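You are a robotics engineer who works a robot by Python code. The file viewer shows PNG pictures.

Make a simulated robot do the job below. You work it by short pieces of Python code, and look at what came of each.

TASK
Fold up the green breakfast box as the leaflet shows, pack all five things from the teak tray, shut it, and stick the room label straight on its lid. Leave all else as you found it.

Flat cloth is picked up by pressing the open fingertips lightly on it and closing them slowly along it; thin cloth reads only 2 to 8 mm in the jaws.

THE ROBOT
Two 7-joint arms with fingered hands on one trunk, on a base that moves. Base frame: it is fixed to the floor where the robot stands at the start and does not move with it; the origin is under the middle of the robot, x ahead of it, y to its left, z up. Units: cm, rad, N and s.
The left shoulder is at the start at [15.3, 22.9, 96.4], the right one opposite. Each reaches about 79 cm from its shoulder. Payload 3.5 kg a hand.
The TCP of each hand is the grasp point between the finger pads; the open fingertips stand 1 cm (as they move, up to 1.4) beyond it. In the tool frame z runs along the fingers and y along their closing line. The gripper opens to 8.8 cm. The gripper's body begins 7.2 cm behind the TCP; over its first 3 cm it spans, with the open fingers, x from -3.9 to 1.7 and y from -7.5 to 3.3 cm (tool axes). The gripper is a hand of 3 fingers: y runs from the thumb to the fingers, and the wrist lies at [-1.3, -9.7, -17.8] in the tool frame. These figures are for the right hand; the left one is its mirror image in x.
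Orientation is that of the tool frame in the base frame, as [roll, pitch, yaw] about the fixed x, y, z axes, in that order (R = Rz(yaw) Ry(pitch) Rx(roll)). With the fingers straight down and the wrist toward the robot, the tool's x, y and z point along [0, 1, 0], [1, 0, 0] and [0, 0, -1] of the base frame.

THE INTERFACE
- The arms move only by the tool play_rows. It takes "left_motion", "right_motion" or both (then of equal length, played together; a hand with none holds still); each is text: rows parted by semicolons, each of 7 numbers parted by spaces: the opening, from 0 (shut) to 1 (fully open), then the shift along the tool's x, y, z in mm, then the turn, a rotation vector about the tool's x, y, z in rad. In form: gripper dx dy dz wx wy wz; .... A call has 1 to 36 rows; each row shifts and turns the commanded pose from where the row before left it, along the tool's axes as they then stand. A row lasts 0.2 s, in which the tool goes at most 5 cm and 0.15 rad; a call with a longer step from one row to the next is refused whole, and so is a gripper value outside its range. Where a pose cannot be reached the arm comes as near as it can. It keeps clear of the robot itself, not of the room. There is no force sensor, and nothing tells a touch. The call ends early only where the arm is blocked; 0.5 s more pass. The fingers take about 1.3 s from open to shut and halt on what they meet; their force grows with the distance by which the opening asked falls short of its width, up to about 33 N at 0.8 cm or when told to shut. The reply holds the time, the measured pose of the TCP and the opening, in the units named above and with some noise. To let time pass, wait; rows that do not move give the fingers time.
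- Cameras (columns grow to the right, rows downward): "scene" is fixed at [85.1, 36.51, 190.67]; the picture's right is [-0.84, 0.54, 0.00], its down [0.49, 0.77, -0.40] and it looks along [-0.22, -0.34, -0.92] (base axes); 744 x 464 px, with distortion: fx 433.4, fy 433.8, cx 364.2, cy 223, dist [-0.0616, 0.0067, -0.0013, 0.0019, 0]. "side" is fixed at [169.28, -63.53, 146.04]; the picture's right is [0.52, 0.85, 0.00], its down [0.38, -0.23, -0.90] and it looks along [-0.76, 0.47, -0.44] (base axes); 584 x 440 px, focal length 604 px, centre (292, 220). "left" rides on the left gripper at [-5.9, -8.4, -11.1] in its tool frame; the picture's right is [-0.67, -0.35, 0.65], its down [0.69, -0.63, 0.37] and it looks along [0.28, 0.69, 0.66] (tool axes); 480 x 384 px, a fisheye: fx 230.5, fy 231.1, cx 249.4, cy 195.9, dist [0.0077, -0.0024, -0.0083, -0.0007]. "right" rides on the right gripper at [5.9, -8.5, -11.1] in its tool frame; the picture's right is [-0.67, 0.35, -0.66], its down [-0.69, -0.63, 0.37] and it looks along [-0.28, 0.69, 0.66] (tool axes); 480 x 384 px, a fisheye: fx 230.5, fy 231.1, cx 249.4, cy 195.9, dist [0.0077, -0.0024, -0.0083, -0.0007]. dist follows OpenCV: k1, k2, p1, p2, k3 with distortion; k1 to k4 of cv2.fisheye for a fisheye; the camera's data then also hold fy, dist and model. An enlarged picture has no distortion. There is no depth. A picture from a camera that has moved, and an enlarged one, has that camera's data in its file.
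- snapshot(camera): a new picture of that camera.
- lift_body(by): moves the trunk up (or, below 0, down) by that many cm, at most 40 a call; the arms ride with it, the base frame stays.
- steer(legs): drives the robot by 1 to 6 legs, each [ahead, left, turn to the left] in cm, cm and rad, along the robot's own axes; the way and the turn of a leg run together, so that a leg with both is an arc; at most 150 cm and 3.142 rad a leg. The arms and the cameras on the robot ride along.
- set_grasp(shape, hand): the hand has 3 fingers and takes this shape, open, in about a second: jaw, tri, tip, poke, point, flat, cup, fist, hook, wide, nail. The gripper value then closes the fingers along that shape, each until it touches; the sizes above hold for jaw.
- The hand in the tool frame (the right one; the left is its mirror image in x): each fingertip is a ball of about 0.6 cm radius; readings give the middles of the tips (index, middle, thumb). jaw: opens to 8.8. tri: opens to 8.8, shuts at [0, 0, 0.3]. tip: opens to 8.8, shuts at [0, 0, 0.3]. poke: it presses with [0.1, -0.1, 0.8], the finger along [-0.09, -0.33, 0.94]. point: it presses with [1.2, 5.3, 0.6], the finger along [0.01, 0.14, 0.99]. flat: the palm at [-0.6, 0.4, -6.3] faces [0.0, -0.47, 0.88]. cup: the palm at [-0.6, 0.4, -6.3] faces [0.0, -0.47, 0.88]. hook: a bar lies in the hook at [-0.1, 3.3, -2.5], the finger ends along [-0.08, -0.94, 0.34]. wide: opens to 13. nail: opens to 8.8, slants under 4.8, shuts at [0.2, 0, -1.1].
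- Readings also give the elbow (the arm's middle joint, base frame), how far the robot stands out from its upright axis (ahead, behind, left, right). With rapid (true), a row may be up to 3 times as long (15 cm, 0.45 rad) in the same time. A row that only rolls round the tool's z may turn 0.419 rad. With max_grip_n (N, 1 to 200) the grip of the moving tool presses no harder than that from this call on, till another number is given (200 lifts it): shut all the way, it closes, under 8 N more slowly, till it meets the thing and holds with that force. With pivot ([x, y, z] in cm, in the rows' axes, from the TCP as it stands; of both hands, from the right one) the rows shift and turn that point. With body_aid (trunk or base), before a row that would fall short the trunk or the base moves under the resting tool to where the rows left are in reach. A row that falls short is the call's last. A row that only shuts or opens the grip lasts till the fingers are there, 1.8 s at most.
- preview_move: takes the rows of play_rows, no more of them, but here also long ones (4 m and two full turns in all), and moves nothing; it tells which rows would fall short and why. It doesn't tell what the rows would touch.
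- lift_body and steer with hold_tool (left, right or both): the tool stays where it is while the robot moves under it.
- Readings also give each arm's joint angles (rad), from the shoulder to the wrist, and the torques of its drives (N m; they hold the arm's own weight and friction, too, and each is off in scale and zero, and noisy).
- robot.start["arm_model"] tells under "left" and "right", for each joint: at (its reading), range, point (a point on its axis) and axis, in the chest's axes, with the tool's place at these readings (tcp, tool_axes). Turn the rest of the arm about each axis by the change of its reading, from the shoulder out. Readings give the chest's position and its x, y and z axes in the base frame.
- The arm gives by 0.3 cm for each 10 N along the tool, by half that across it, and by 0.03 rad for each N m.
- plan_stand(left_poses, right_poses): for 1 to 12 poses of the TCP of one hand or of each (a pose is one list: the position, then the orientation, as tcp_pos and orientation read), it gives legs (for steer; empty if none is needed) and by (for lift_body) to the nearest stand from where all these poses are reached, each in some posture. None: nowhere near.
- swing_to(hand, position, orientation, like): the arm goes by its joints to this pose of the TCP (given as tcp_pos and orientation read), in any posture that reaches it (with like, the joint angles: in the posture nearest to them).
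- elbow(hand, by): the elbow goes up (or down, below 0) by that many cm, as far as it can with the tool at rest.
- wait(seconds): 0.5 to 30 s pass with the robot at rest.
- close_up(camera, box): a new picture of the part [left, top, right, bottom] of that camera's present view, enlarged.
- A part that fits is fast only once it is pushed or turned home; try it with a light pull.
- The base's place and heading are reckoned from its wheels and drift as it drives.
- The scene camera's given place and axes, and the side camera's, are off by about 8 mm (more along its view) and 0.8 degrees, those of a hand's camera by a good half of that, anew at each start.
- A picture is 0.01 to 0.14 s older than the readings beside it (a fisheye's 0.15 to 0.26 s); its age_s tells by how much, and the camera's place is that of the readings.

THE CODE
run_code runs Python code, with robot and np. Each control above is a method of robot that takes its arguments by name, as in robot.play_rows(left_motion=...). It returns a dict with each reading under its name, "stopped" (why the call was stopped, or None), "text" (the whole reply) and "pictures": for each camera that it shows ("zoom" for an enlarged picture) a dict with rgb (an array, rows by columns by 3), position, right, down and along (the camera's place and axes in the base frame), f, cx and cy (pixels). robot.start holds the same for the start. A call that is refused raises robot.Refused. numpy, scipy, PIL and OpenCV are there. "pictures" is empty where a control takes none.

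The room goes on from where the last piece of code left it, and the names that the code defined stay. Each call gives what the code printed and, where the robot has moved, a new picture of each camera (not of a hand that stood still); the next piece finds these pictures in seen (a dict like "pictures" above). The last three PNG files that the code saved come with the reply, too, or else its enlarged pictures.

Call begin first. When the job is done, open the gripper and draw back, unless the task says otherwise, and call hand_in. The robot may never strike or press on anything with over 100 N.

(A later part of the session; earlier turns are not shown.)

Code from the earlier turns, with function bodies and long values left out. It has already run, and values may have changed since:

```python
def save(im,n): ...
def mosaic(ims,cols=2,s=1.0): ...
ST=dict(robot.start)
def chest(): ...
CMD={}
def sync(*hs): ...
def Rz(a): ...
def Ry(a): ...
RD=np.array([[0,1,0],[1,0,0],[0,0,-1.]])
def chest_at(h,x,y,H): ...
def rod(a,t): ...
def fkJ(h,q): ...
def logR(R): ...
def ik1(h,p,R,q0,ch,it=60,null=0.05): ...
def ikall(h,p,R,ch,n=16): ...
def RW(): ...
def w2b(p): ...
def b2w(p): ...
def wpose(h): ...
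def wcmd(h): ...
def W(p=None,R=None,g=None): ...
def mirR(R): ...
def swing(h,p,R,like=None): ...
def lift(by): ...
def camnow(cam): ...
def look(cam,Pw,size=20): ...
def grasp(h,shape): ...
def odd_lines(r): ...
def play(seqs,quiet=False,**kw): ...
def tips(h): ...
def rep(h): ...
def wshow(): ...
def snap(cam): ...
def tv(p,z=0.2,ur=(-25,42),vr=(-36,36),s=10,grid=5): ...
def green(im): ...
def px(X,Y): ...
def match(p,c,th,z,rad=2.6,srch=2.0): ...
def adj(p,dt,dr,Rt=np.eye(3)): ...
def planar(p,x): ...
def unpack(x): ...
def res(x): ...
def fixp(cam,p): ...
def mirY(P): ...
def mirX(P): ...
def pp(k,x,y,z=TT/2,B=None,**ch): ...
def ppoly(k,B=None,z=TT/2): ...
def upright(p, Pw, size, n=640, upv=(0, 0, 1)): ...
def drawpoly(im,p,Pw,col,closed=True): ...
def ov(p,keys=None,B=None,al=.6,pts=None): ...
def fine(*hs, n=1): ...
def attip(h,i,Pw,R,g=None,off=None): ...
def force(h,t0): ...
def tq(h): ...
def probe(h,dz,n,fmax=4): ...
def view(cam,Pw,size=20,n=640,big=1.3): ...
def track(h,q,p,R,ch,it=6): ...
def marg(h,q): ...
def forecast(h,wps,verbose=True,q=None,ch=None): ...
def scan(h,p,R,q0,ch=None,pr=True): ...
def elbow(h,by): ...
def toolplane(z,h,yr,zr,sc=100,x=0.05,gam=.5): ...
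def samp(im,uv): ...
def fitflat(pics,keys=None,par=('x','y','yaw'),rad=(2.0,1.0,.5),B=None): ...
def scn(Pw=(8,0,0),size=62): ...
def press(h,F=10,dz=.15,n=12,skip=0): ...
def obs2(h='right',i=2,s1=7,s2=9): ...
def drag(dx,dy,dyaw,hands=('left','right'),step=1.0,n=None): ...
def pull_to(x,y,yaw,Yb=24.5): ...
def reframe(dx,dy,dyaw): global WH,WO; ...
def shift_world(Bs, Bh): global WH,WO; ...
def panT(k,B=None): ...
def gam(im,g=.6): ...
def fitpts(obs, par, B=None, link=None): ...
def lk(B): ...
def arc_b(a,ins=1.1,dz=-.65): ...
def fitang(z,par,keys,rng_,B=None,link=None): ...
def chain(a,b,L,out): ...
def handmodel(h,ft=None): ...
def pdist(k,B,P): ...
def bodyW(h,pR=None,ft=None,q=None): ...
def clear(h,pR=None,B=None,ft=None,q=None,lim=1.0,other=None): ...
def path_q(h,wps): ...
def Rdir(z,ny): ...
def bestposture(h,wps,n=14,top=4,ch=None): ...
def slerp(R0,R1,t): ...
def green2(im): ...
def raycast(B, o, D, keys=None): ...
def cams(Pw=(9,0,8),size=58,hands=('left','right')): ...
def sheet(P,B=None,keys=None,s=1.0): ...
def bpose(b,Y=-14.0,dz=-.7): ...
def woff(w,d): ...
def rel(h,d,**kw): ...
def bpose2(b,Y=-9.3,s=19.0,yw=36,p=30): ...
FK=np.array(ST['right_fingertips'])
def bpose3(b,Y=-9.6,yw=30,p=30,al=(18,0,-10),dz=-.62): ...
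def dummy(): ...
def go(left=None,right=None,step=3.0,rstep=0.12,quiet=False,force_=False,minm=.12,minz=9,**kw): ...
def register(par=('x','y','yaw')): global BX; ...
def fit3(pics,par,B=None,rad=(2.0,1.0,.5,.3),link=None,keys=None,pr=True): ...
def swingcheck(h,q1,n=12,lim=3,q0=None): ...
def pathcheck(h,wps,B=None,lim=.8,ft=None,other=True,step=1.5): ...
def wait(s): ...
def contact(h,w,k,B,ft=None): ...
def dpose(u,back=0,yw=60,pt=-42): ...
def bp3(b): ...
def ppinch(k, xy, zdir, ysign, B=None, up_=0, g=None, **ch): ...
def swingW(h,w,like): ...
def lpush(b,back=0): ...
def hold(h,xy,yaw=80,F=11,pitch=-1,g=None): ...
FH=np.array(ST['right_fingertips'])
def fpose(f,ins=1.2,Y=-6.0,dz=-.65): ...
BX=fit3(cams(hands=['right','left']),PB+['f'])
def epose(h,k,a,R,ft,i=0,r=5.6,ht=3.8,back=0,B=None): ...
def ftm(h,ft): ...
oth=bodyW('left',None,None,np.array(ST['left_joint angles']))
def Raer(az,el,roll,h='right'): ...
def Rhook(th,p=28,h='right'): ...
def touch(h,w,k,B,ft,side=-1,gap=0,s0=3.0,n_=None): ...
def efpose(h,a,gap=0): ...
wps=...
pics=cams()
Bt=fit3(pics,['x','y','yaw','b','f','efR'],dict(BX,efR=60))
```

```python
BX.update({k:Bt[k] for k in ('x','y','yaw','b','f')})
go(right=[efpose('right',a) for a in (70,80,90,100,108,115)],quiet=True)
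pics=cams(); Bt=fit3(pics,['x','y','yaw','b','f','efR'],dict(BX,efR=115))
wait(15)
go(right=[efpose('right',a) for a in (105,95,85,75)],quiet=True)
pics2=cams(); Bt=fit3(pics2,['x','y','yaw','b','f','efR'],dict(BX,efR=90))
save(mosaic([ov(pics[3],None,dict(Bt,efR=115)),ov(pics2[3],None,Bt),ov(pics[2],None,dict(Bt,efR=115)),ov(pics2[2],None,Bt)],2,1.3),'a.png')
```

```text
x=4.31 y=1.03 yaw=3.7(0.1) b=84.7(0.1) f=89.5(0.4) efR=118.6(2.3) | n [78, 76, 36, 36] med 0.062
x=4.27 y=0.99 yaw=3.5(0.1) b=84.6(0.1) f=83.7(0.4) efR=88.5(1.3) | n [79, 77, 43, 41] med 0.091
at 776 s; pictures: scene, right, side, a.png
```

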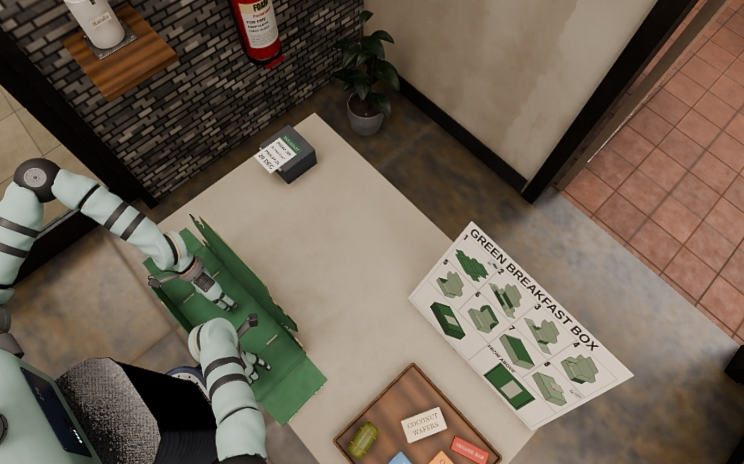

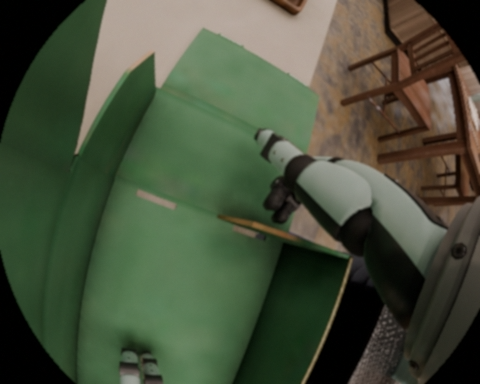

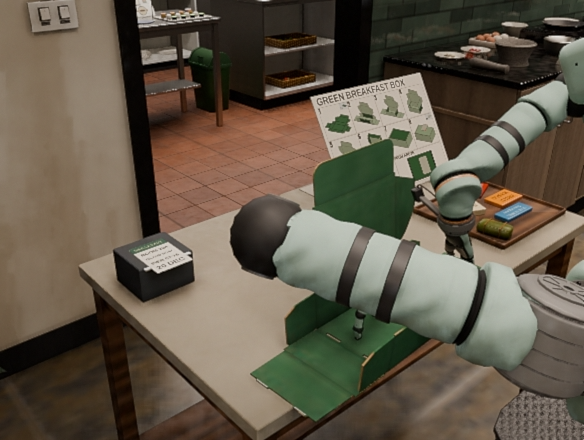

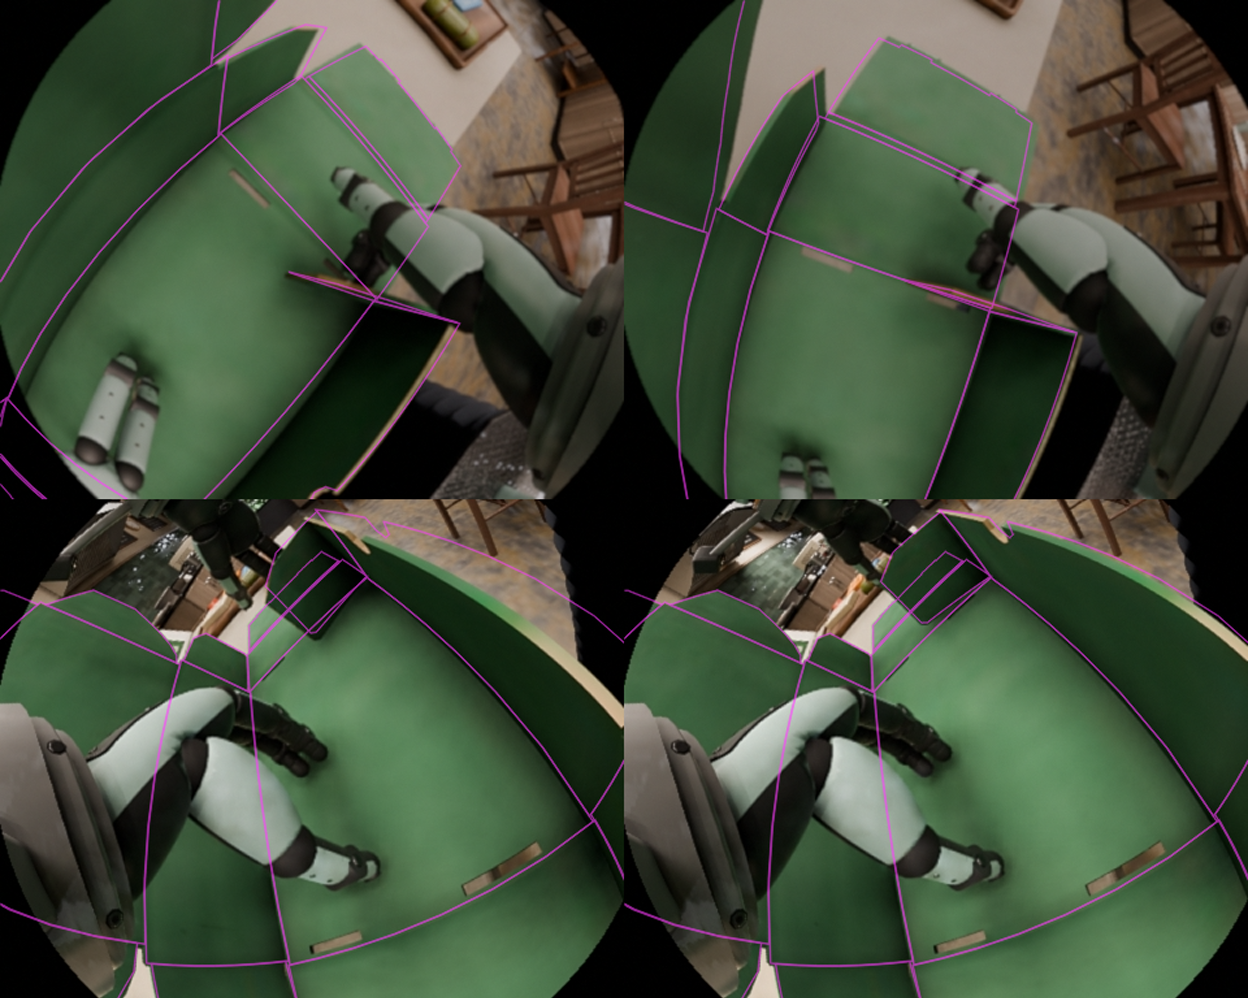

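```python
BX.update(Bt)
p,R=wcmd('right')[:2]
go(right=[W(p+[0,-3,0],R),W(p+[1,-8,4],R)],quiet=True)
grasp('right','poke'); sync()
def ebpose(h,a,gap=0,o=(100,45,45)):
    k='eb'+h[0].upper(); w=epose(h,k,a,Raer(*o,h),FK,r=5.8,ht=3.8)
    return touch(h,w,k,dict(BX,**{k:a}),ftm(h,FK),gap=gap)
for o in ((100,45,45),(100,45,70),(110,40,60)):
    out={}
    for a in (0,20,40,60,80,100,115):
        w=ebpose('right',a,0,o); B=dict(BX,ebR=a)
        for kk,v in clear('right',w,B,FK,None,1.0,oth).items():
            if v<out.get(kk,(9,))[0]: out[kk]=(v,a)
        print(contact('right',w,'ebR',B,FK),end=' ')
    print('\n',o,out)
    w0=ebpose('right',0,1.3,o)
    wps=[woff(w0,[-4,-7,3]),woff(w0,[0,-6,1]),w0]
    pathcheck('right',wps); forecast('right',wps+[ebpose('right',a,0,o) for a in (0,30,60,90,115)])
dummy()
```

```text
right poke [[0.13, 0.14, 0.24], [-0.77, -0.33, -3.44], [1.06, 0.28, -3.31]] 0.0
('idxtip', -0.04, array([ 11.71, -17.85])) ('idxtip', -0.0, array([ 11.71, -17.85])) ('idxtip', -0.0, array([ 11.71, -17.85])) ('idxtip', -0.0, array([ 11.71, -17.85])) ('idxtip', -0.0, array([ 11.71, -17.85])) ('idxtip', -0.0, array([ 11.71, -17.85])) ('idx', -0.01, array([ 13.35, -17.3 ])) 
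 (100, 45, 45) {'idx-ebR': (-0.0, 115), 'idxtip-ebR': (-0.0, 0), 'thbtip-ebR': (0.4, 0), 'mid-ebR': (0.3, 115)}
right rows 38 {}
right {'margin': -0.27, 'joint': 5.0, 'row': 35.0, 'n': 36.0, 'elbowZ': 20.8, 'err': 0.0, 'sv': 3.7} end q [ 1.13  1.19 -1.24  1.73 -3.13 -0.6  -1.12] elbow [-14.46 -46.33  21.89]
('idxtip', -0.0, array([ 11.71, -17.85])) ('idxtip', -0.0, array([ 11.71, -17.85])) ('idxtip', -0.0, array([ 11.71, -17.85])) ('idxtip', -0.0, array([ 11.71, -17.85])) ('idxtip', -0.0, array([ 11.71, -17.85])) ('idxtip', -0.0, array([ 11.71, -17.85])) ('idx', -0.0, array([ 13.14, -16.89])) 
 (100, 45, 70) {'idx-ebR': (-0.0, 115), 'idxtip-ebR': (-0.0, 0), 'thbtip-ebR': (0.3, 0), 'mid-ebR': (0.7, 115)}
right rows 34 {}
right {'margin': 0.25, 'joint': 3.0, 'row': 17.0, 'n': 34.0, 'elbowZ': 31.2, 'err': 0.0, 'sv': 2.9} end q [ 1.64  1.26 -1.91  1.93 -2.08 -0.27 -1.82] elbow [-12.1  -44.89  31.21]
('idxtip', -0.0, array([ 11.71, -17.85])) ('idxtip', -0.0, array([ 11.71, -17.85])) ('idxtip', -0.0, array([ 11.71, -17.85])) ('idxtip', -0.0, array([ 11.71, -17.85])) ('idxtip', -0.0, array([ 11.71, -17.85])) ('idxtip', -0.0, array([ 11.71, -17.85])) ('idx', -0.02, array([ 13.2 , -16.98])) 
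 (110, 40, 60) {'idx-ebR': (0.0, 100), 'idxtip-ebR': (-0.0, 0), 'thbtip-ebR': (0.5, 0), 'mid-ebR': (0.2, 115)}
right rows 37 {}
right {'margin': 0.24, 'joint': 4.0, 'row': 7.0, 'n': 36.0, 'elbowZ': 27.5, 'err': 0.0, 'sv': 2.7} end q [ 1.68  1.14 -2.03  1.66 -2.28 -0.81 -1.46] elbow [ -9.49 -42.22  30.58]
at 779 s; pictures: scene, right, side, a.png
```

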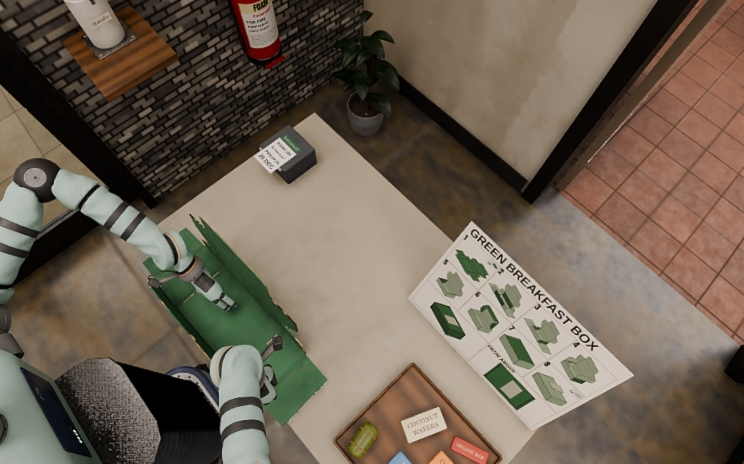

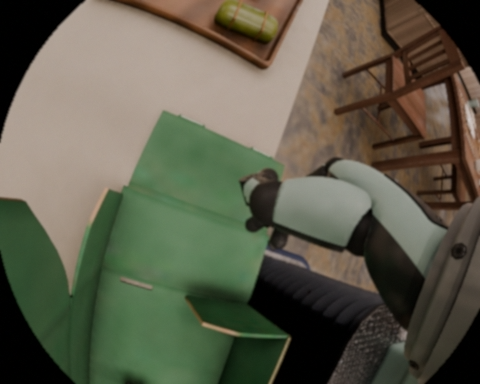

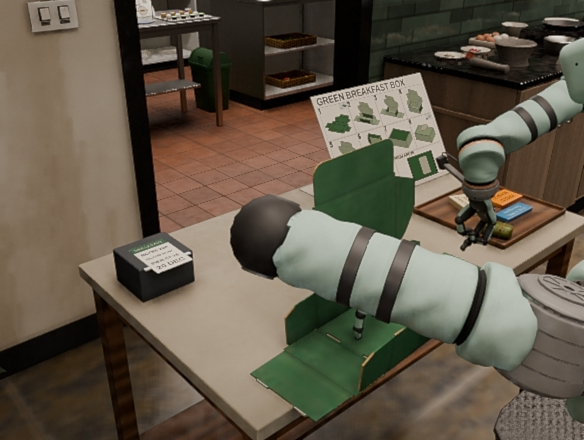

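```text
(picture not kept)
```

```python
FK1=np.array(ST['right_fingertips'])
def ebpose(h,a,gap=0,o=(100,45,45)):
    k='eb'+h[0].upper(); w=epose(h,k,a,Raer(*o,h),FK1,r=5.8,ht=3.8)
    return touch(h,w,k,dict(BX,**{k:a}),ftm(h,FK1),gap=gap)
p,R=wcmd('right')[:2]
go(right=[W(np.array([0,-29,17.]),R)],quiet=True)
w0=ebpose('right',0,1.3); wpre=W(np.array([6,-29,17.]),RW().T@w0[1])
q1=track('right',np.array([1.38,1.14,-1.61,1.31,-0.06,1.01,1.36]),w0[0],w0[1],chest())[0]
for t in np.linspace(0,1,6): q1=track('right',q1,w0[0]*(1-t)+wpre[0]*t,w0[1],chest())[0]
print(ST['right_joint angles'],q1); swingcheck('right',q1,lim=5)
dummy()
```

```text
[2.421, 1.614, -2.065, 2.161, -1.82, 1.822, -0.922] [ 1.55  1.68 -1.64  1.61 -0.23  1.28  1.47]
swing tcp range [ -0.38 -29.    14.11] [  6.   -26.55  17.08] {}
at 781 s; pictures: scene, right, side, a.png
```

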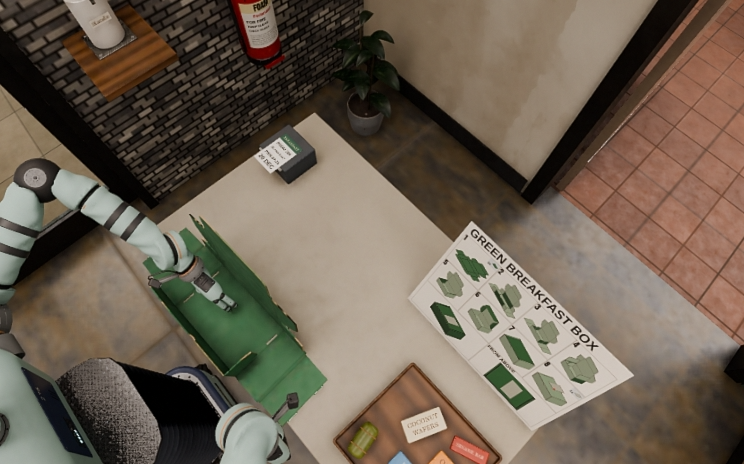

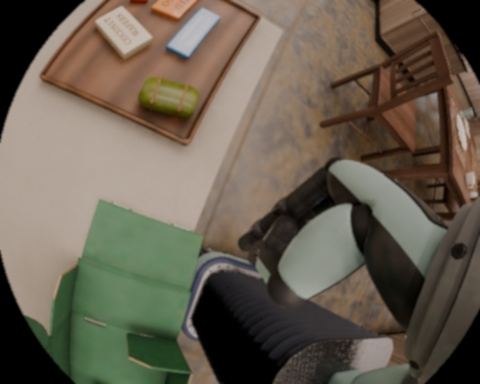

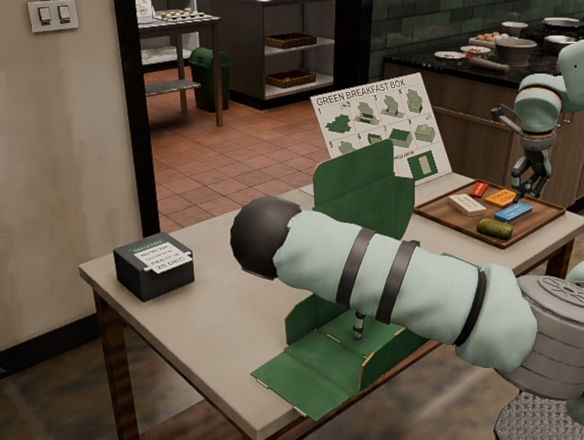

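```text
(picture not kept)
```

```python
swingW('right',wpre,list(q1)); sync(); print(ST['right_joint angles'])
wps=[woff(w0,[0,-6,3]),woff(w0,[0,-4,0]),w0]
pathcheck('right',wps); forecast('right',wps+[ebpose('right',a) for a in (0,30,60,90,115)])
go(right=wps,quiet=True); fine('right')
go(right=[ebpose('right',a) for a in (0,15,30,45,60)],quiet=True)
pics=cams(); Bt=fit3(pics,['x','y','yaw','b','f','efR','ebR'],dict(BX,ebR=60))
save(sheet(pics,Bt),'a.png')
```

```text
right swing None [  6.09 -29.04  16.97] [ 1.49  1.69 -1.58  1.63 -0.24  1.26  1.48] elbow [-22.8  -51.13  34.17]
[1.494, 1.688, -1.576, 1.627, -0.237, 1.262, 1.484]
right rows 17 {}
right {'margin': 0.78, 'joint': 4.0, 'row': 16.0, 'n': 17.0, 'elbowZ': 23.9, 'err': 0.0, 'sv': 7.2} end q [ 1.33  1.21 -1.52  1.73  0.04  0.59  1.45] elbow [-12.79 -45.62  25.12]
x=4.17 y=1.24 yaw=3.3(0.1) b=93.1(0.1) f=83.5(0.3) efR=96.4(4.2) ebR=48.5(1.2) | n [85, 69, 32, 71] med 0.080
at 788 s; pictures: scene, right, side, a.png
```

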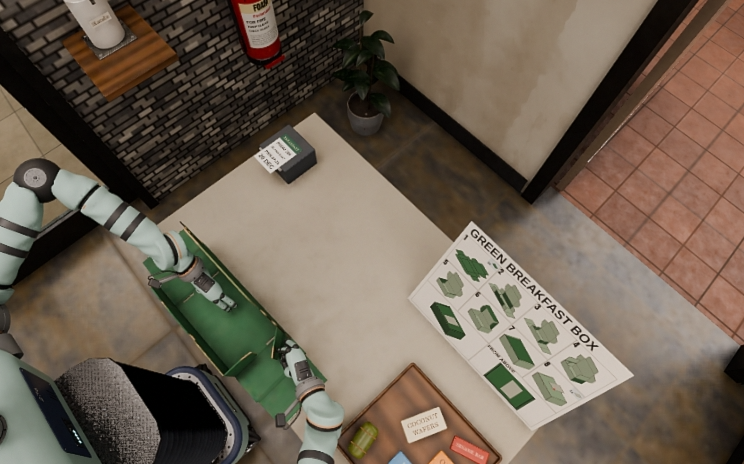

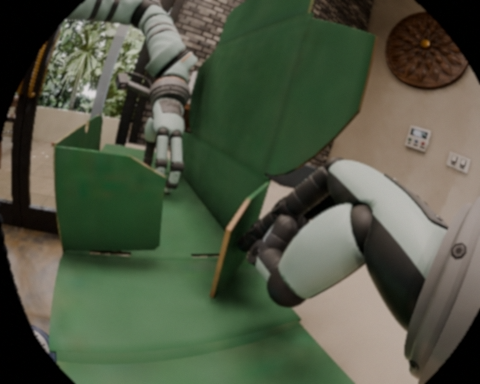

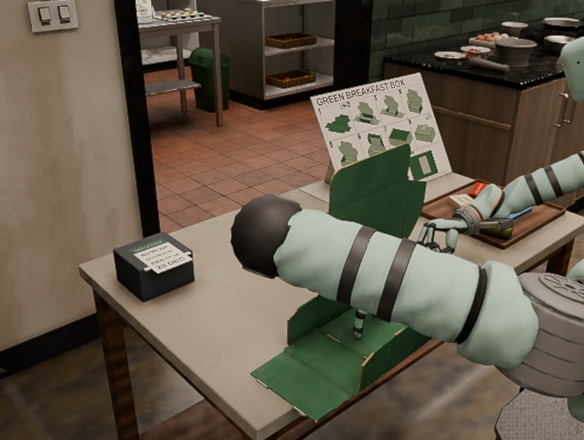

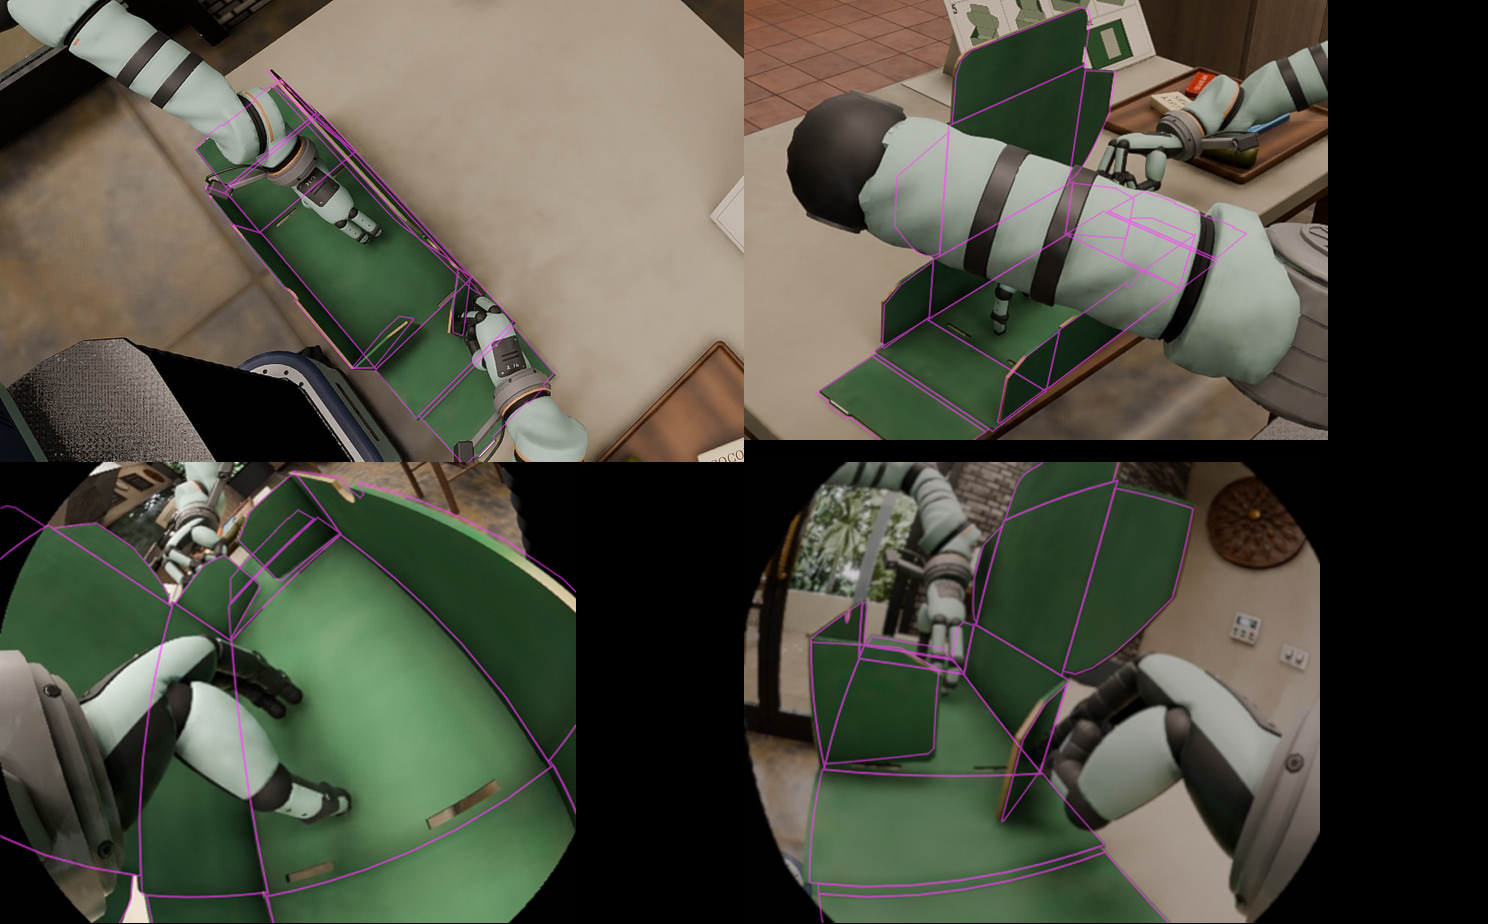

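```python
BX.update({k:Bt[k] for k in ('x','y','yaw','f')}); BX['b']=90.5
go(right=[ebpose('right',a) for a in (56,68,80,90,100,108,115)],quiet=True)
pics=cams(); Bt1=fit3(pics,['x','y','yaw','b','f','efR','ebR'],dict(BX,ebR=115))
wait(15)
go(right=[ebpose('right',a) for a in (105,95,85,75)],quiet=True)
pics2=cams(); Bt=fit3(pics2,['x','y','yaw','b','f','efR','ebR'],dict(BX,ebR=90))
save(mosaic([ov(pics[0],None,Bt1),ov(pics2[0],None,Bt),ov(pics[3],None,Bt1),ov(pics2[3],None,Bt)],2,1.),'a.png')
```

```text
x=4.23 y=0.91 yaw=3.2(0.1) b=91.7(0.1) f=85.8(0.3) efR=93.0(4.4) ebR=121.9(1.3) | n [69, 75, 33, 65] med 0.069
x=4.23 y=0.92 yaw=3.2(0.1) b=84.6(0.1) f=85.9(0.3) efR=92.7(6.4) ebR=94.4(3.5) | n [110, 81, 33, 72] med 0.081
at 806 s; pictures: scene, right, side, a.png
```

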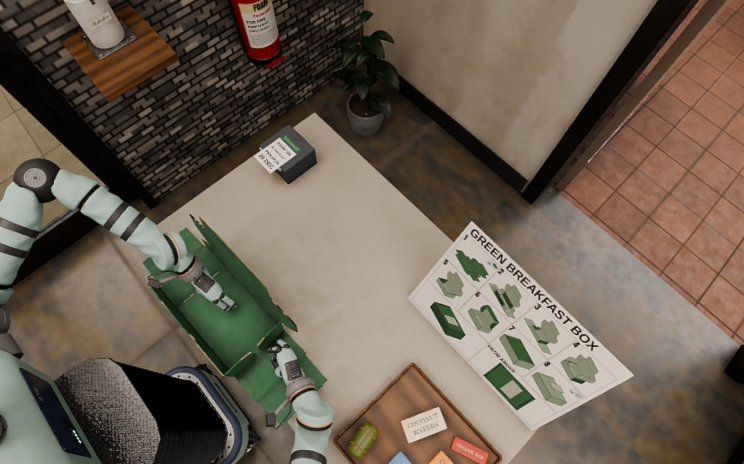

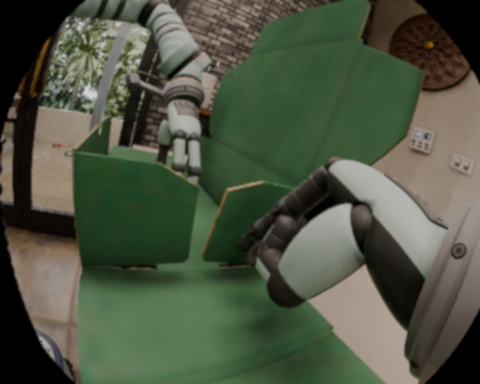

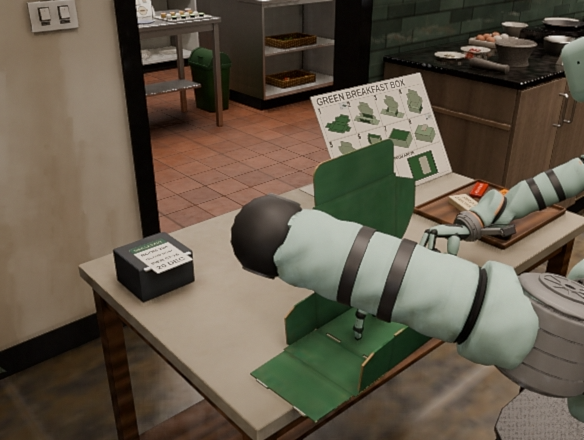

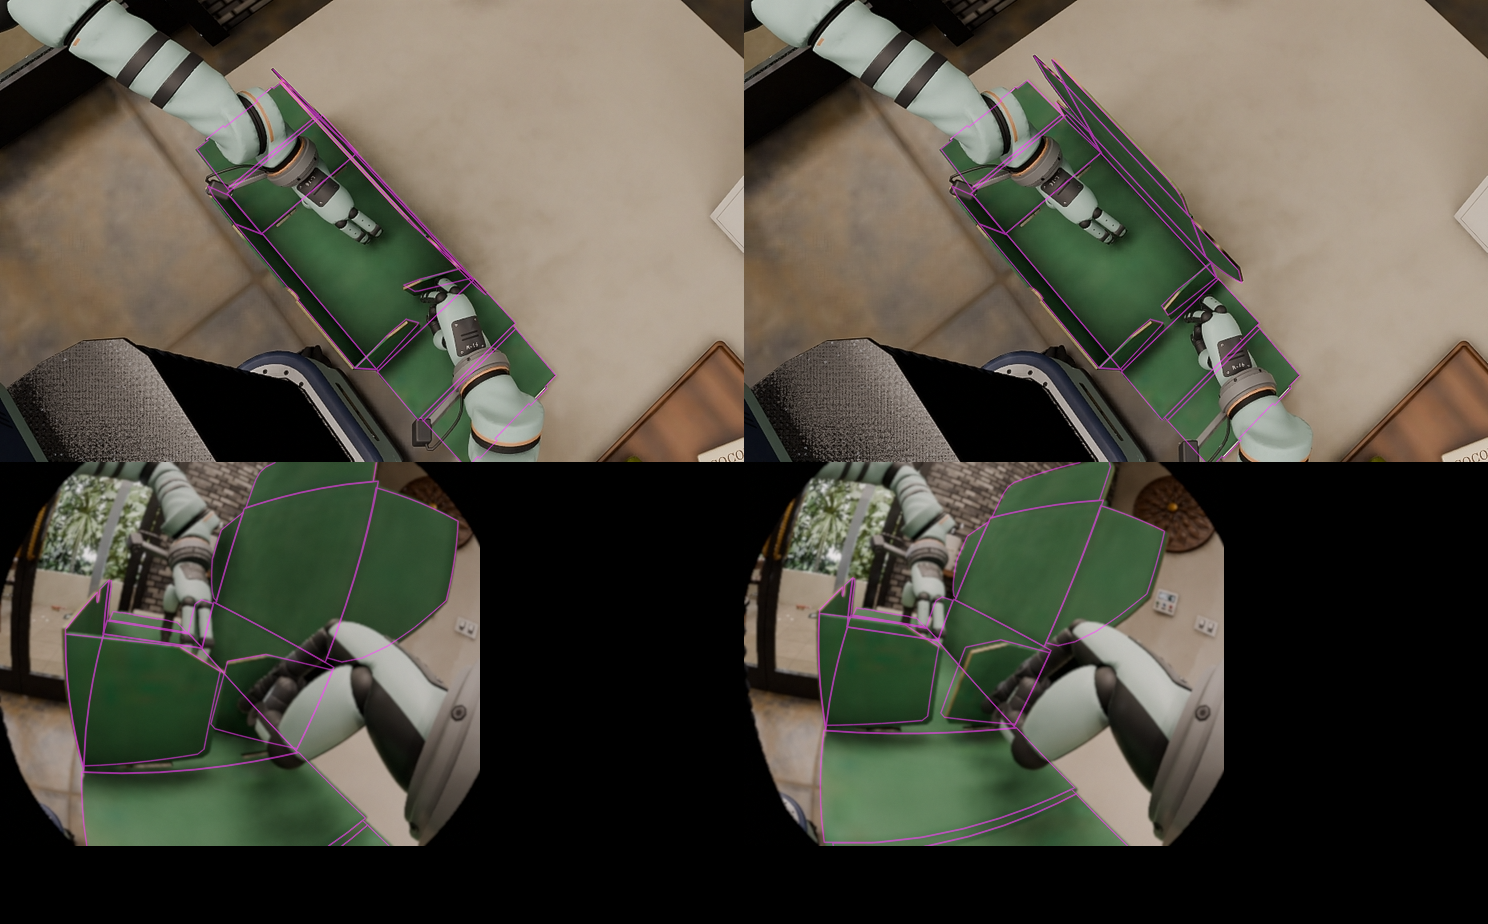

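```python
BX.update({k:Bt[k] for k in ('x','y','yaw','f','b')}); BX['efR']=88.5; BX['ebR']=87
p,R=wcmd('right')[:2]
go(right=[W(p+[-1,-5,2],R),W(p+[-4,-8,10],R)],quiet=True)
grasp('right','jaw'); sync()
Rh=Rz(BX['yaw'])@Rz(80)@Ry(-1)@RD; Ph=pp('base',0.8,-5.5)*[1,1,0]
wps=[W(Ph+[0,-6,16],Rh,.7),W(Ph+[0,0,13],Rh),W(Ph+[0,0,1.3],Rh)]
r=bestposture('right',wps); forecast('right',wps)
FJ7=np.array(ST['left_fingertips'])*[-1,1,1]; print(FJ7)
pathcheck('right',wps,ft=FJ7,lim=1.5)
pics=cams(); Bt=fit3(pics,['x','y','yaw','b','f','efR','ebR'],BX)
save(sheet(pics,Bt),'a.png')
```

```text
right jaw [[0.51, 4.7, 0.29], [-1.01, 4.57, 0.32], [-0.04, -4.69, 0.13]] 7.92
  start [ 2.08  1.26 -1.79  1.92 -1.04  0.85  2.2 ] end [ 1.87  0.94 -1.91  1.84 -1.16  0.44  2.43] margin 0.57 elbowZ 34 sv 5.8
  start [ 1.71  1.25 -1.3   1.92  2.36 -1.09 -0.23] end [ 1.52  0.98 -1.45  1.84  1.91 -0.79 -0.19] margin 0.51 elbowZ 27 sv 7.5
  start [ 1.86  1.27 -1.5   1.92 -1.24  0.98  2.29] end [ 1.68  0.98 -1.66  1.84 -1.46  0.62  2.54] margin 0.47 elbowZ 30 sv 6.3
  start [ 1.65  1.24 -1.22  1.92 -1.43  1.14  2.33] end [ 1.47  0.97 -1.38  1.84 -1.69  0.84  2.54] margin 0.46 elbowZ 26 sv 7.7
right {'margin': 0.55, 'joint': 7.0, 'row': 14.0, 'n': 15.0, 'elbowZ': 33.3, 'err': 0.0, 'sv': 5.8} end q [ 1.85  0.95 -1.89  1.84 -1.19  0.45  2.45] elbow [ -5.97 -36.29  33.94]
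[[ 0.51  3.53  0.31]
 [-1.05  3.55  0.24]
 [-0.1  -3.79  0.15]]
right rows 22 {'idx-other': (0.3, 21), 'idxtip-other': (1.4, 19), 'mid-other': (0.9, 21), 'idxtip-base': (0.3, 21), 'midtip-base': (0.3, 21), 'thbtip-base': (0.3, 21), 'idxtip-table': (0.5, 21), 'midtip-table': (0.5, 21), 'thbtip-table': (0.5, 21)}
x=4.25 y=0.92 yaw=3.3(0.1) b=84.7(0.1) f=83.5(0.4) efR=99.8(3.1) ebR=92.9(2.2) | n [110, 80, 36, 94] med 0.093
at 809 s; pictures: scene, right, side, a.png
```

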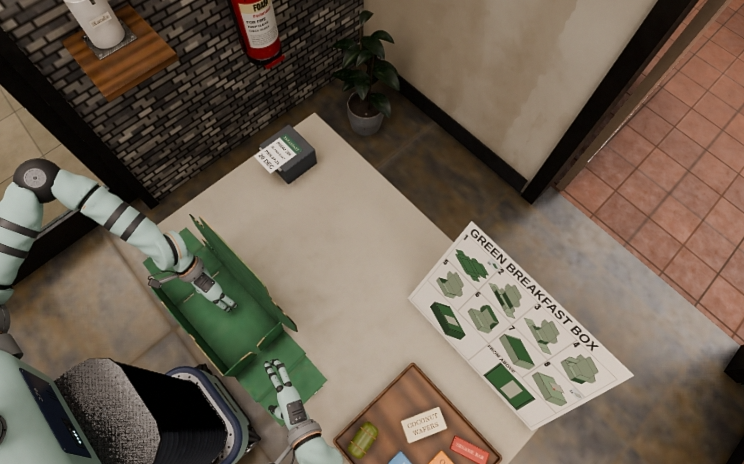

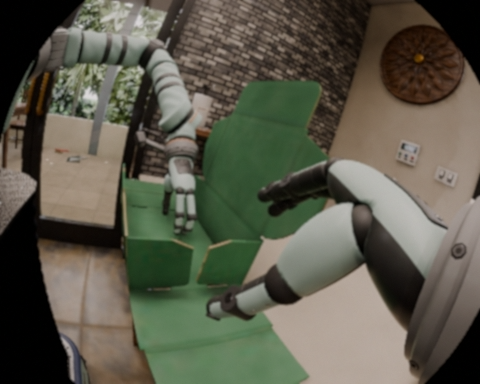

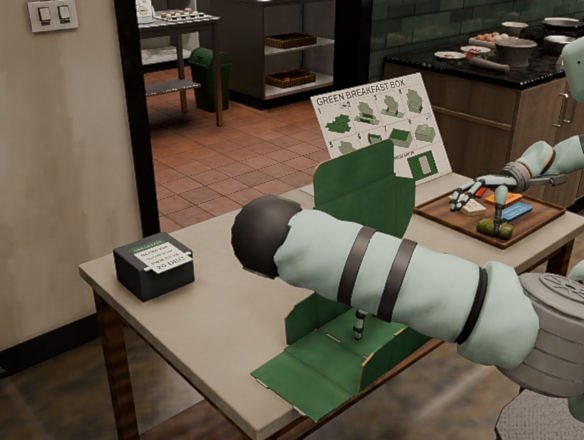

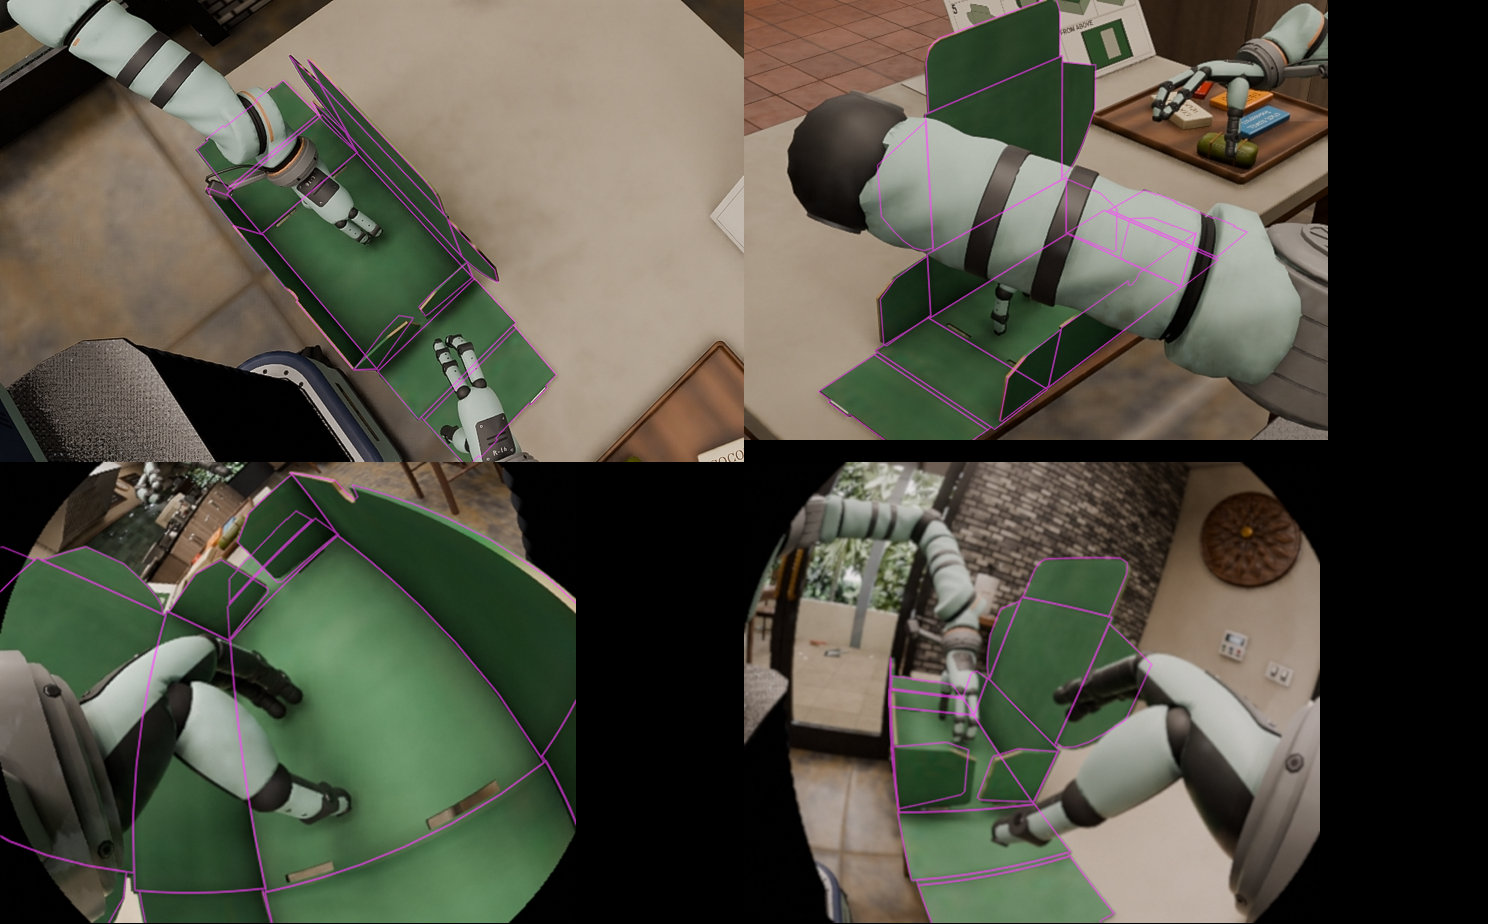

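```python
BX.update({k:Bt[k] for k in ('x','y','yaw','f','b')})
Ph=pp('base',0.6,-6.3)*[1,1,0]
go(right=[W(Ph+[0,-6,16],Rh,.6),W(Ph+[0,0,13],Rh)],quiet=True)
pathcheck('right',[W(Ph+[0,0,1.3],Rh)],lim=1.2)
hold('right',(0.6,-6.3),80,11)
p,R=wcmd('left')[:2]
go(left=[W(p+[0,0,1.5],R),W(p+[-1,1,13],R),W(np.array([-2,20,17.]),R)],quiet=True)
pics=cams(); Bt=fit3(pics,['x','y','yaw','b','f'],BX)
save(sheet(pics,Bt),'a.png'); print(ST['left_joint angles'])
```

```text
right rows 8 {'thb-efR': (1.0, 6), 'idxtip-base': (0.2, 7), 'midtip-base': (0.3, 7), 'thbtip-base': (0.2, 7), 'idxtip-table': (0.4, 7), 'midtip-table': (0.5, 7), 'thbtip-table': (0.4, 7)}
right press [-1.06  0.01 11.62] cmd z 0.8 tips z [0.89 0.97 0.92]
x=4.21 y=1.12 yaw=3.3(0.1) b=84.6(0.1) f=86.1(0.2) | n [103, 51, 101, 70] med 0.082
[1.929, 1.674, -1.688, 2.246, 2.416, -0.897, -0.398]
at 820 s; pictures: scene, right, left, side, a.png
```

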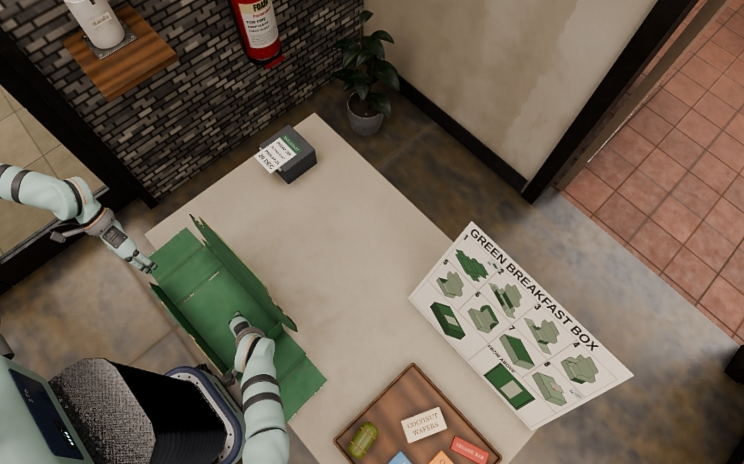

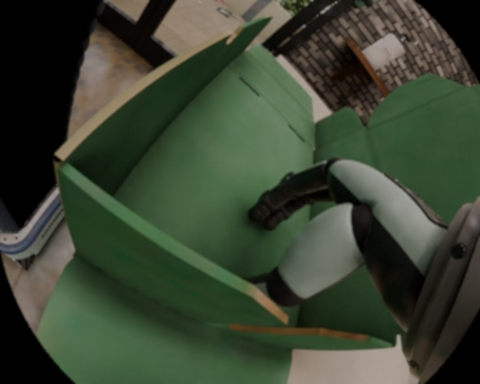

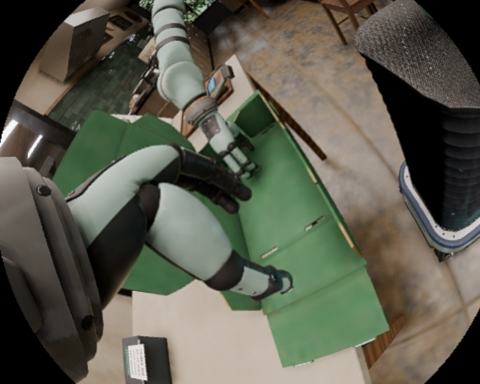

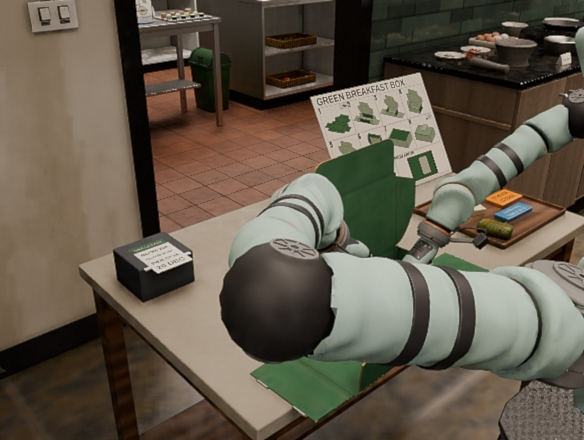

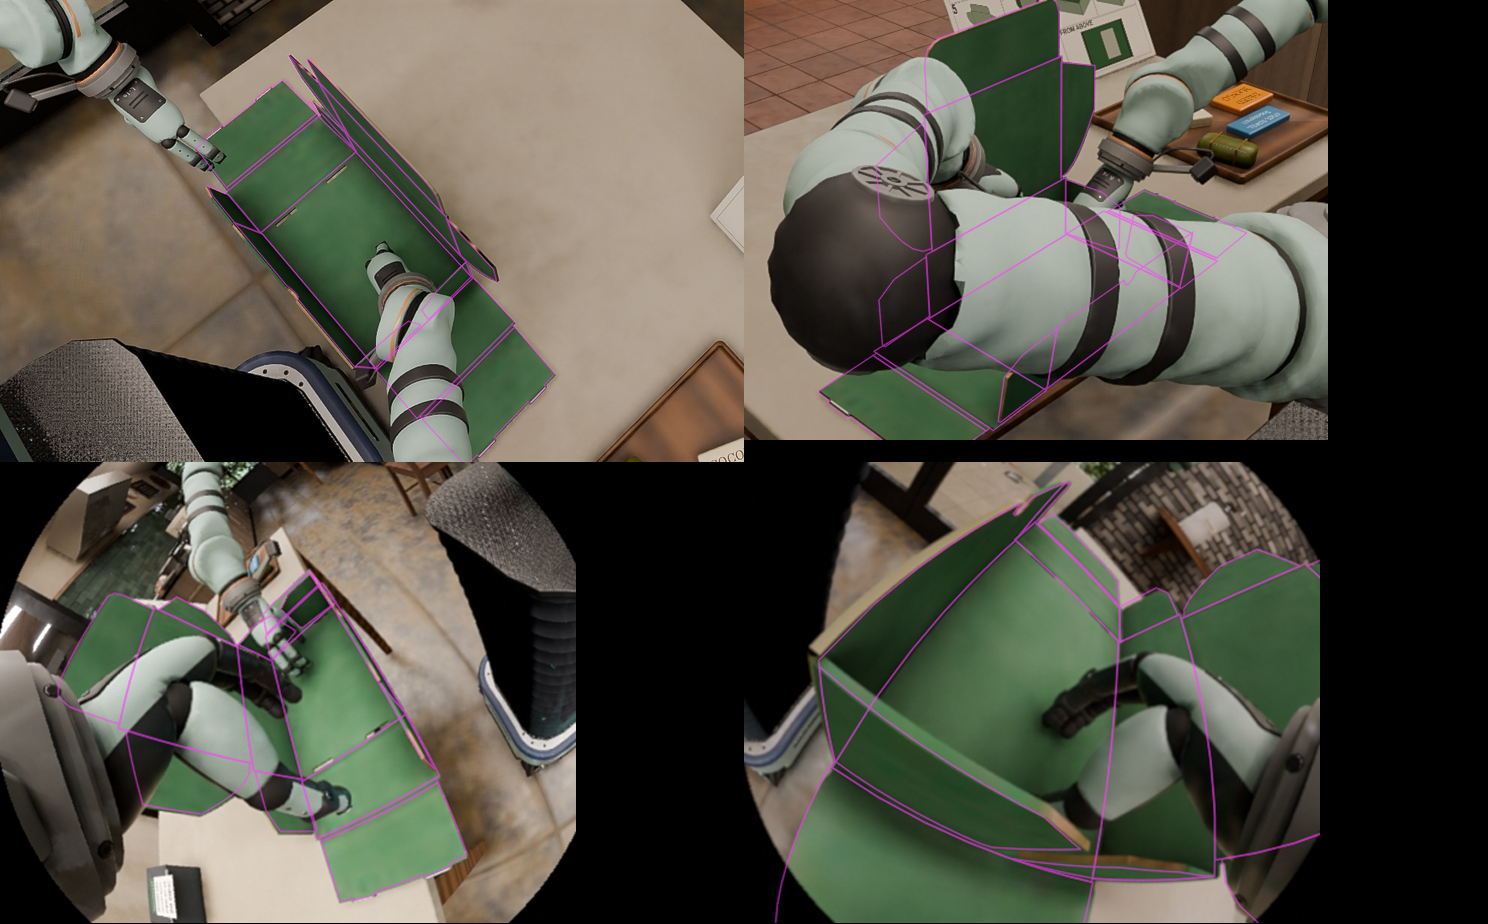

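```python
BX.update({k:Bt[k] for k in ('x','y','yaw','f','b')})
p,R=wcmd('left')[:2]
go(left=[W(np.array([-1,30,19.]),R)],quiet=True)
grasp('left','poke'); sync()
w0=ebpose('left',0,1.3); wpre=W(np.array([3,31,18.]),RW().T@w0[1])
q1=track('left',np.array([1.38,1.14,-1.61,1.31,-0.06,1.01,1.36]),w0[0],w0[1],chest())[0]
for t in np.linspace(0,1,6): q1=track('left',q1,w0[0]*(1-t)+wpre[0]*t,w0[1],chest())[0]
print(ST['left_joint angles'],q1); swingcheck('left',q1,lim=5)
dummy()
```

```text
left poke [[-0.22, 0.24, 0.32], [0.74, -0.2, -3.78], [-0.93, 0.17, -3.23]] 0.01
[1.916, 1.878, -1.653, 2.061, 2.723, -1.227, -0.644] [ 1.45  1.84 -1.59  1.8  -0.13  1.11  1.49]
swing tcp range [-1.17 30.19 17.36] [16.34 37.63 23.52] {}
at 823 s; pictures: scene, right, left, side, a.png
```

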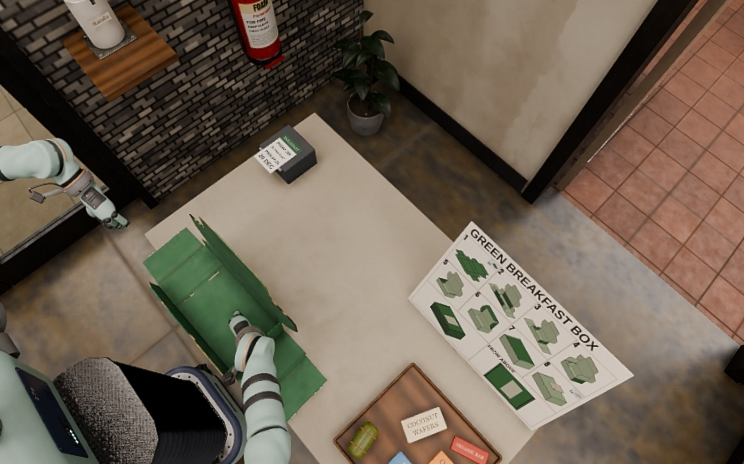

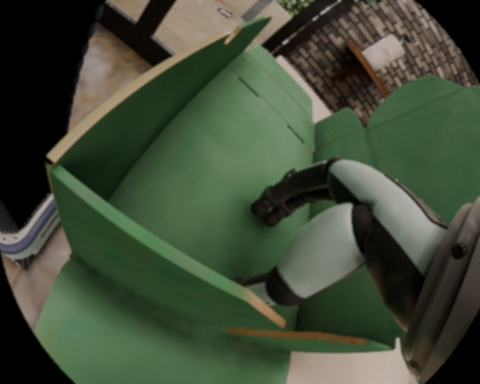

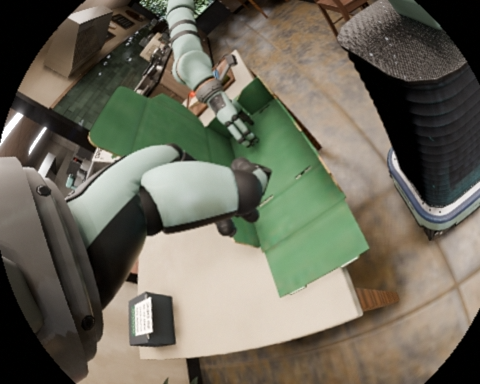

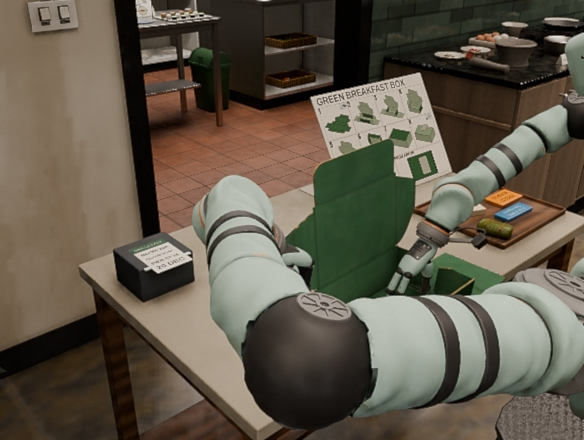

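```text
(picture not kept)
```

```python
print(wpose('right')[0],wcmd('right')[0],tips('right'))
def sync1(h):
    keep={k:v for k,v in CMD.items() if k!=h}; sync(); CMD.update(keep)
pics=cams(); Bt=fit3(pics,['x','y','yaw','b','f','ebL','efL'],BX)
save(sheet(pics,Bt),'a.png')
```

```text
[ 5.42 -5.16  1.23] [ 5.42 -5.16  1.23] [[ 5.34 -2.    1.  ]
 [ 6.7  -2.    0.87]
 [ 4.98 -8.57  0.84]]
x=4.16 y=0.98 yaw=3.4(0.1) b=84.6(0.1) f=86.3(0.3) ebL=0.3(0.8) efL=-3.9(1.5) | n [104, 59, 88, 68] med 0.102
at 823 s; pictures: a.png
```

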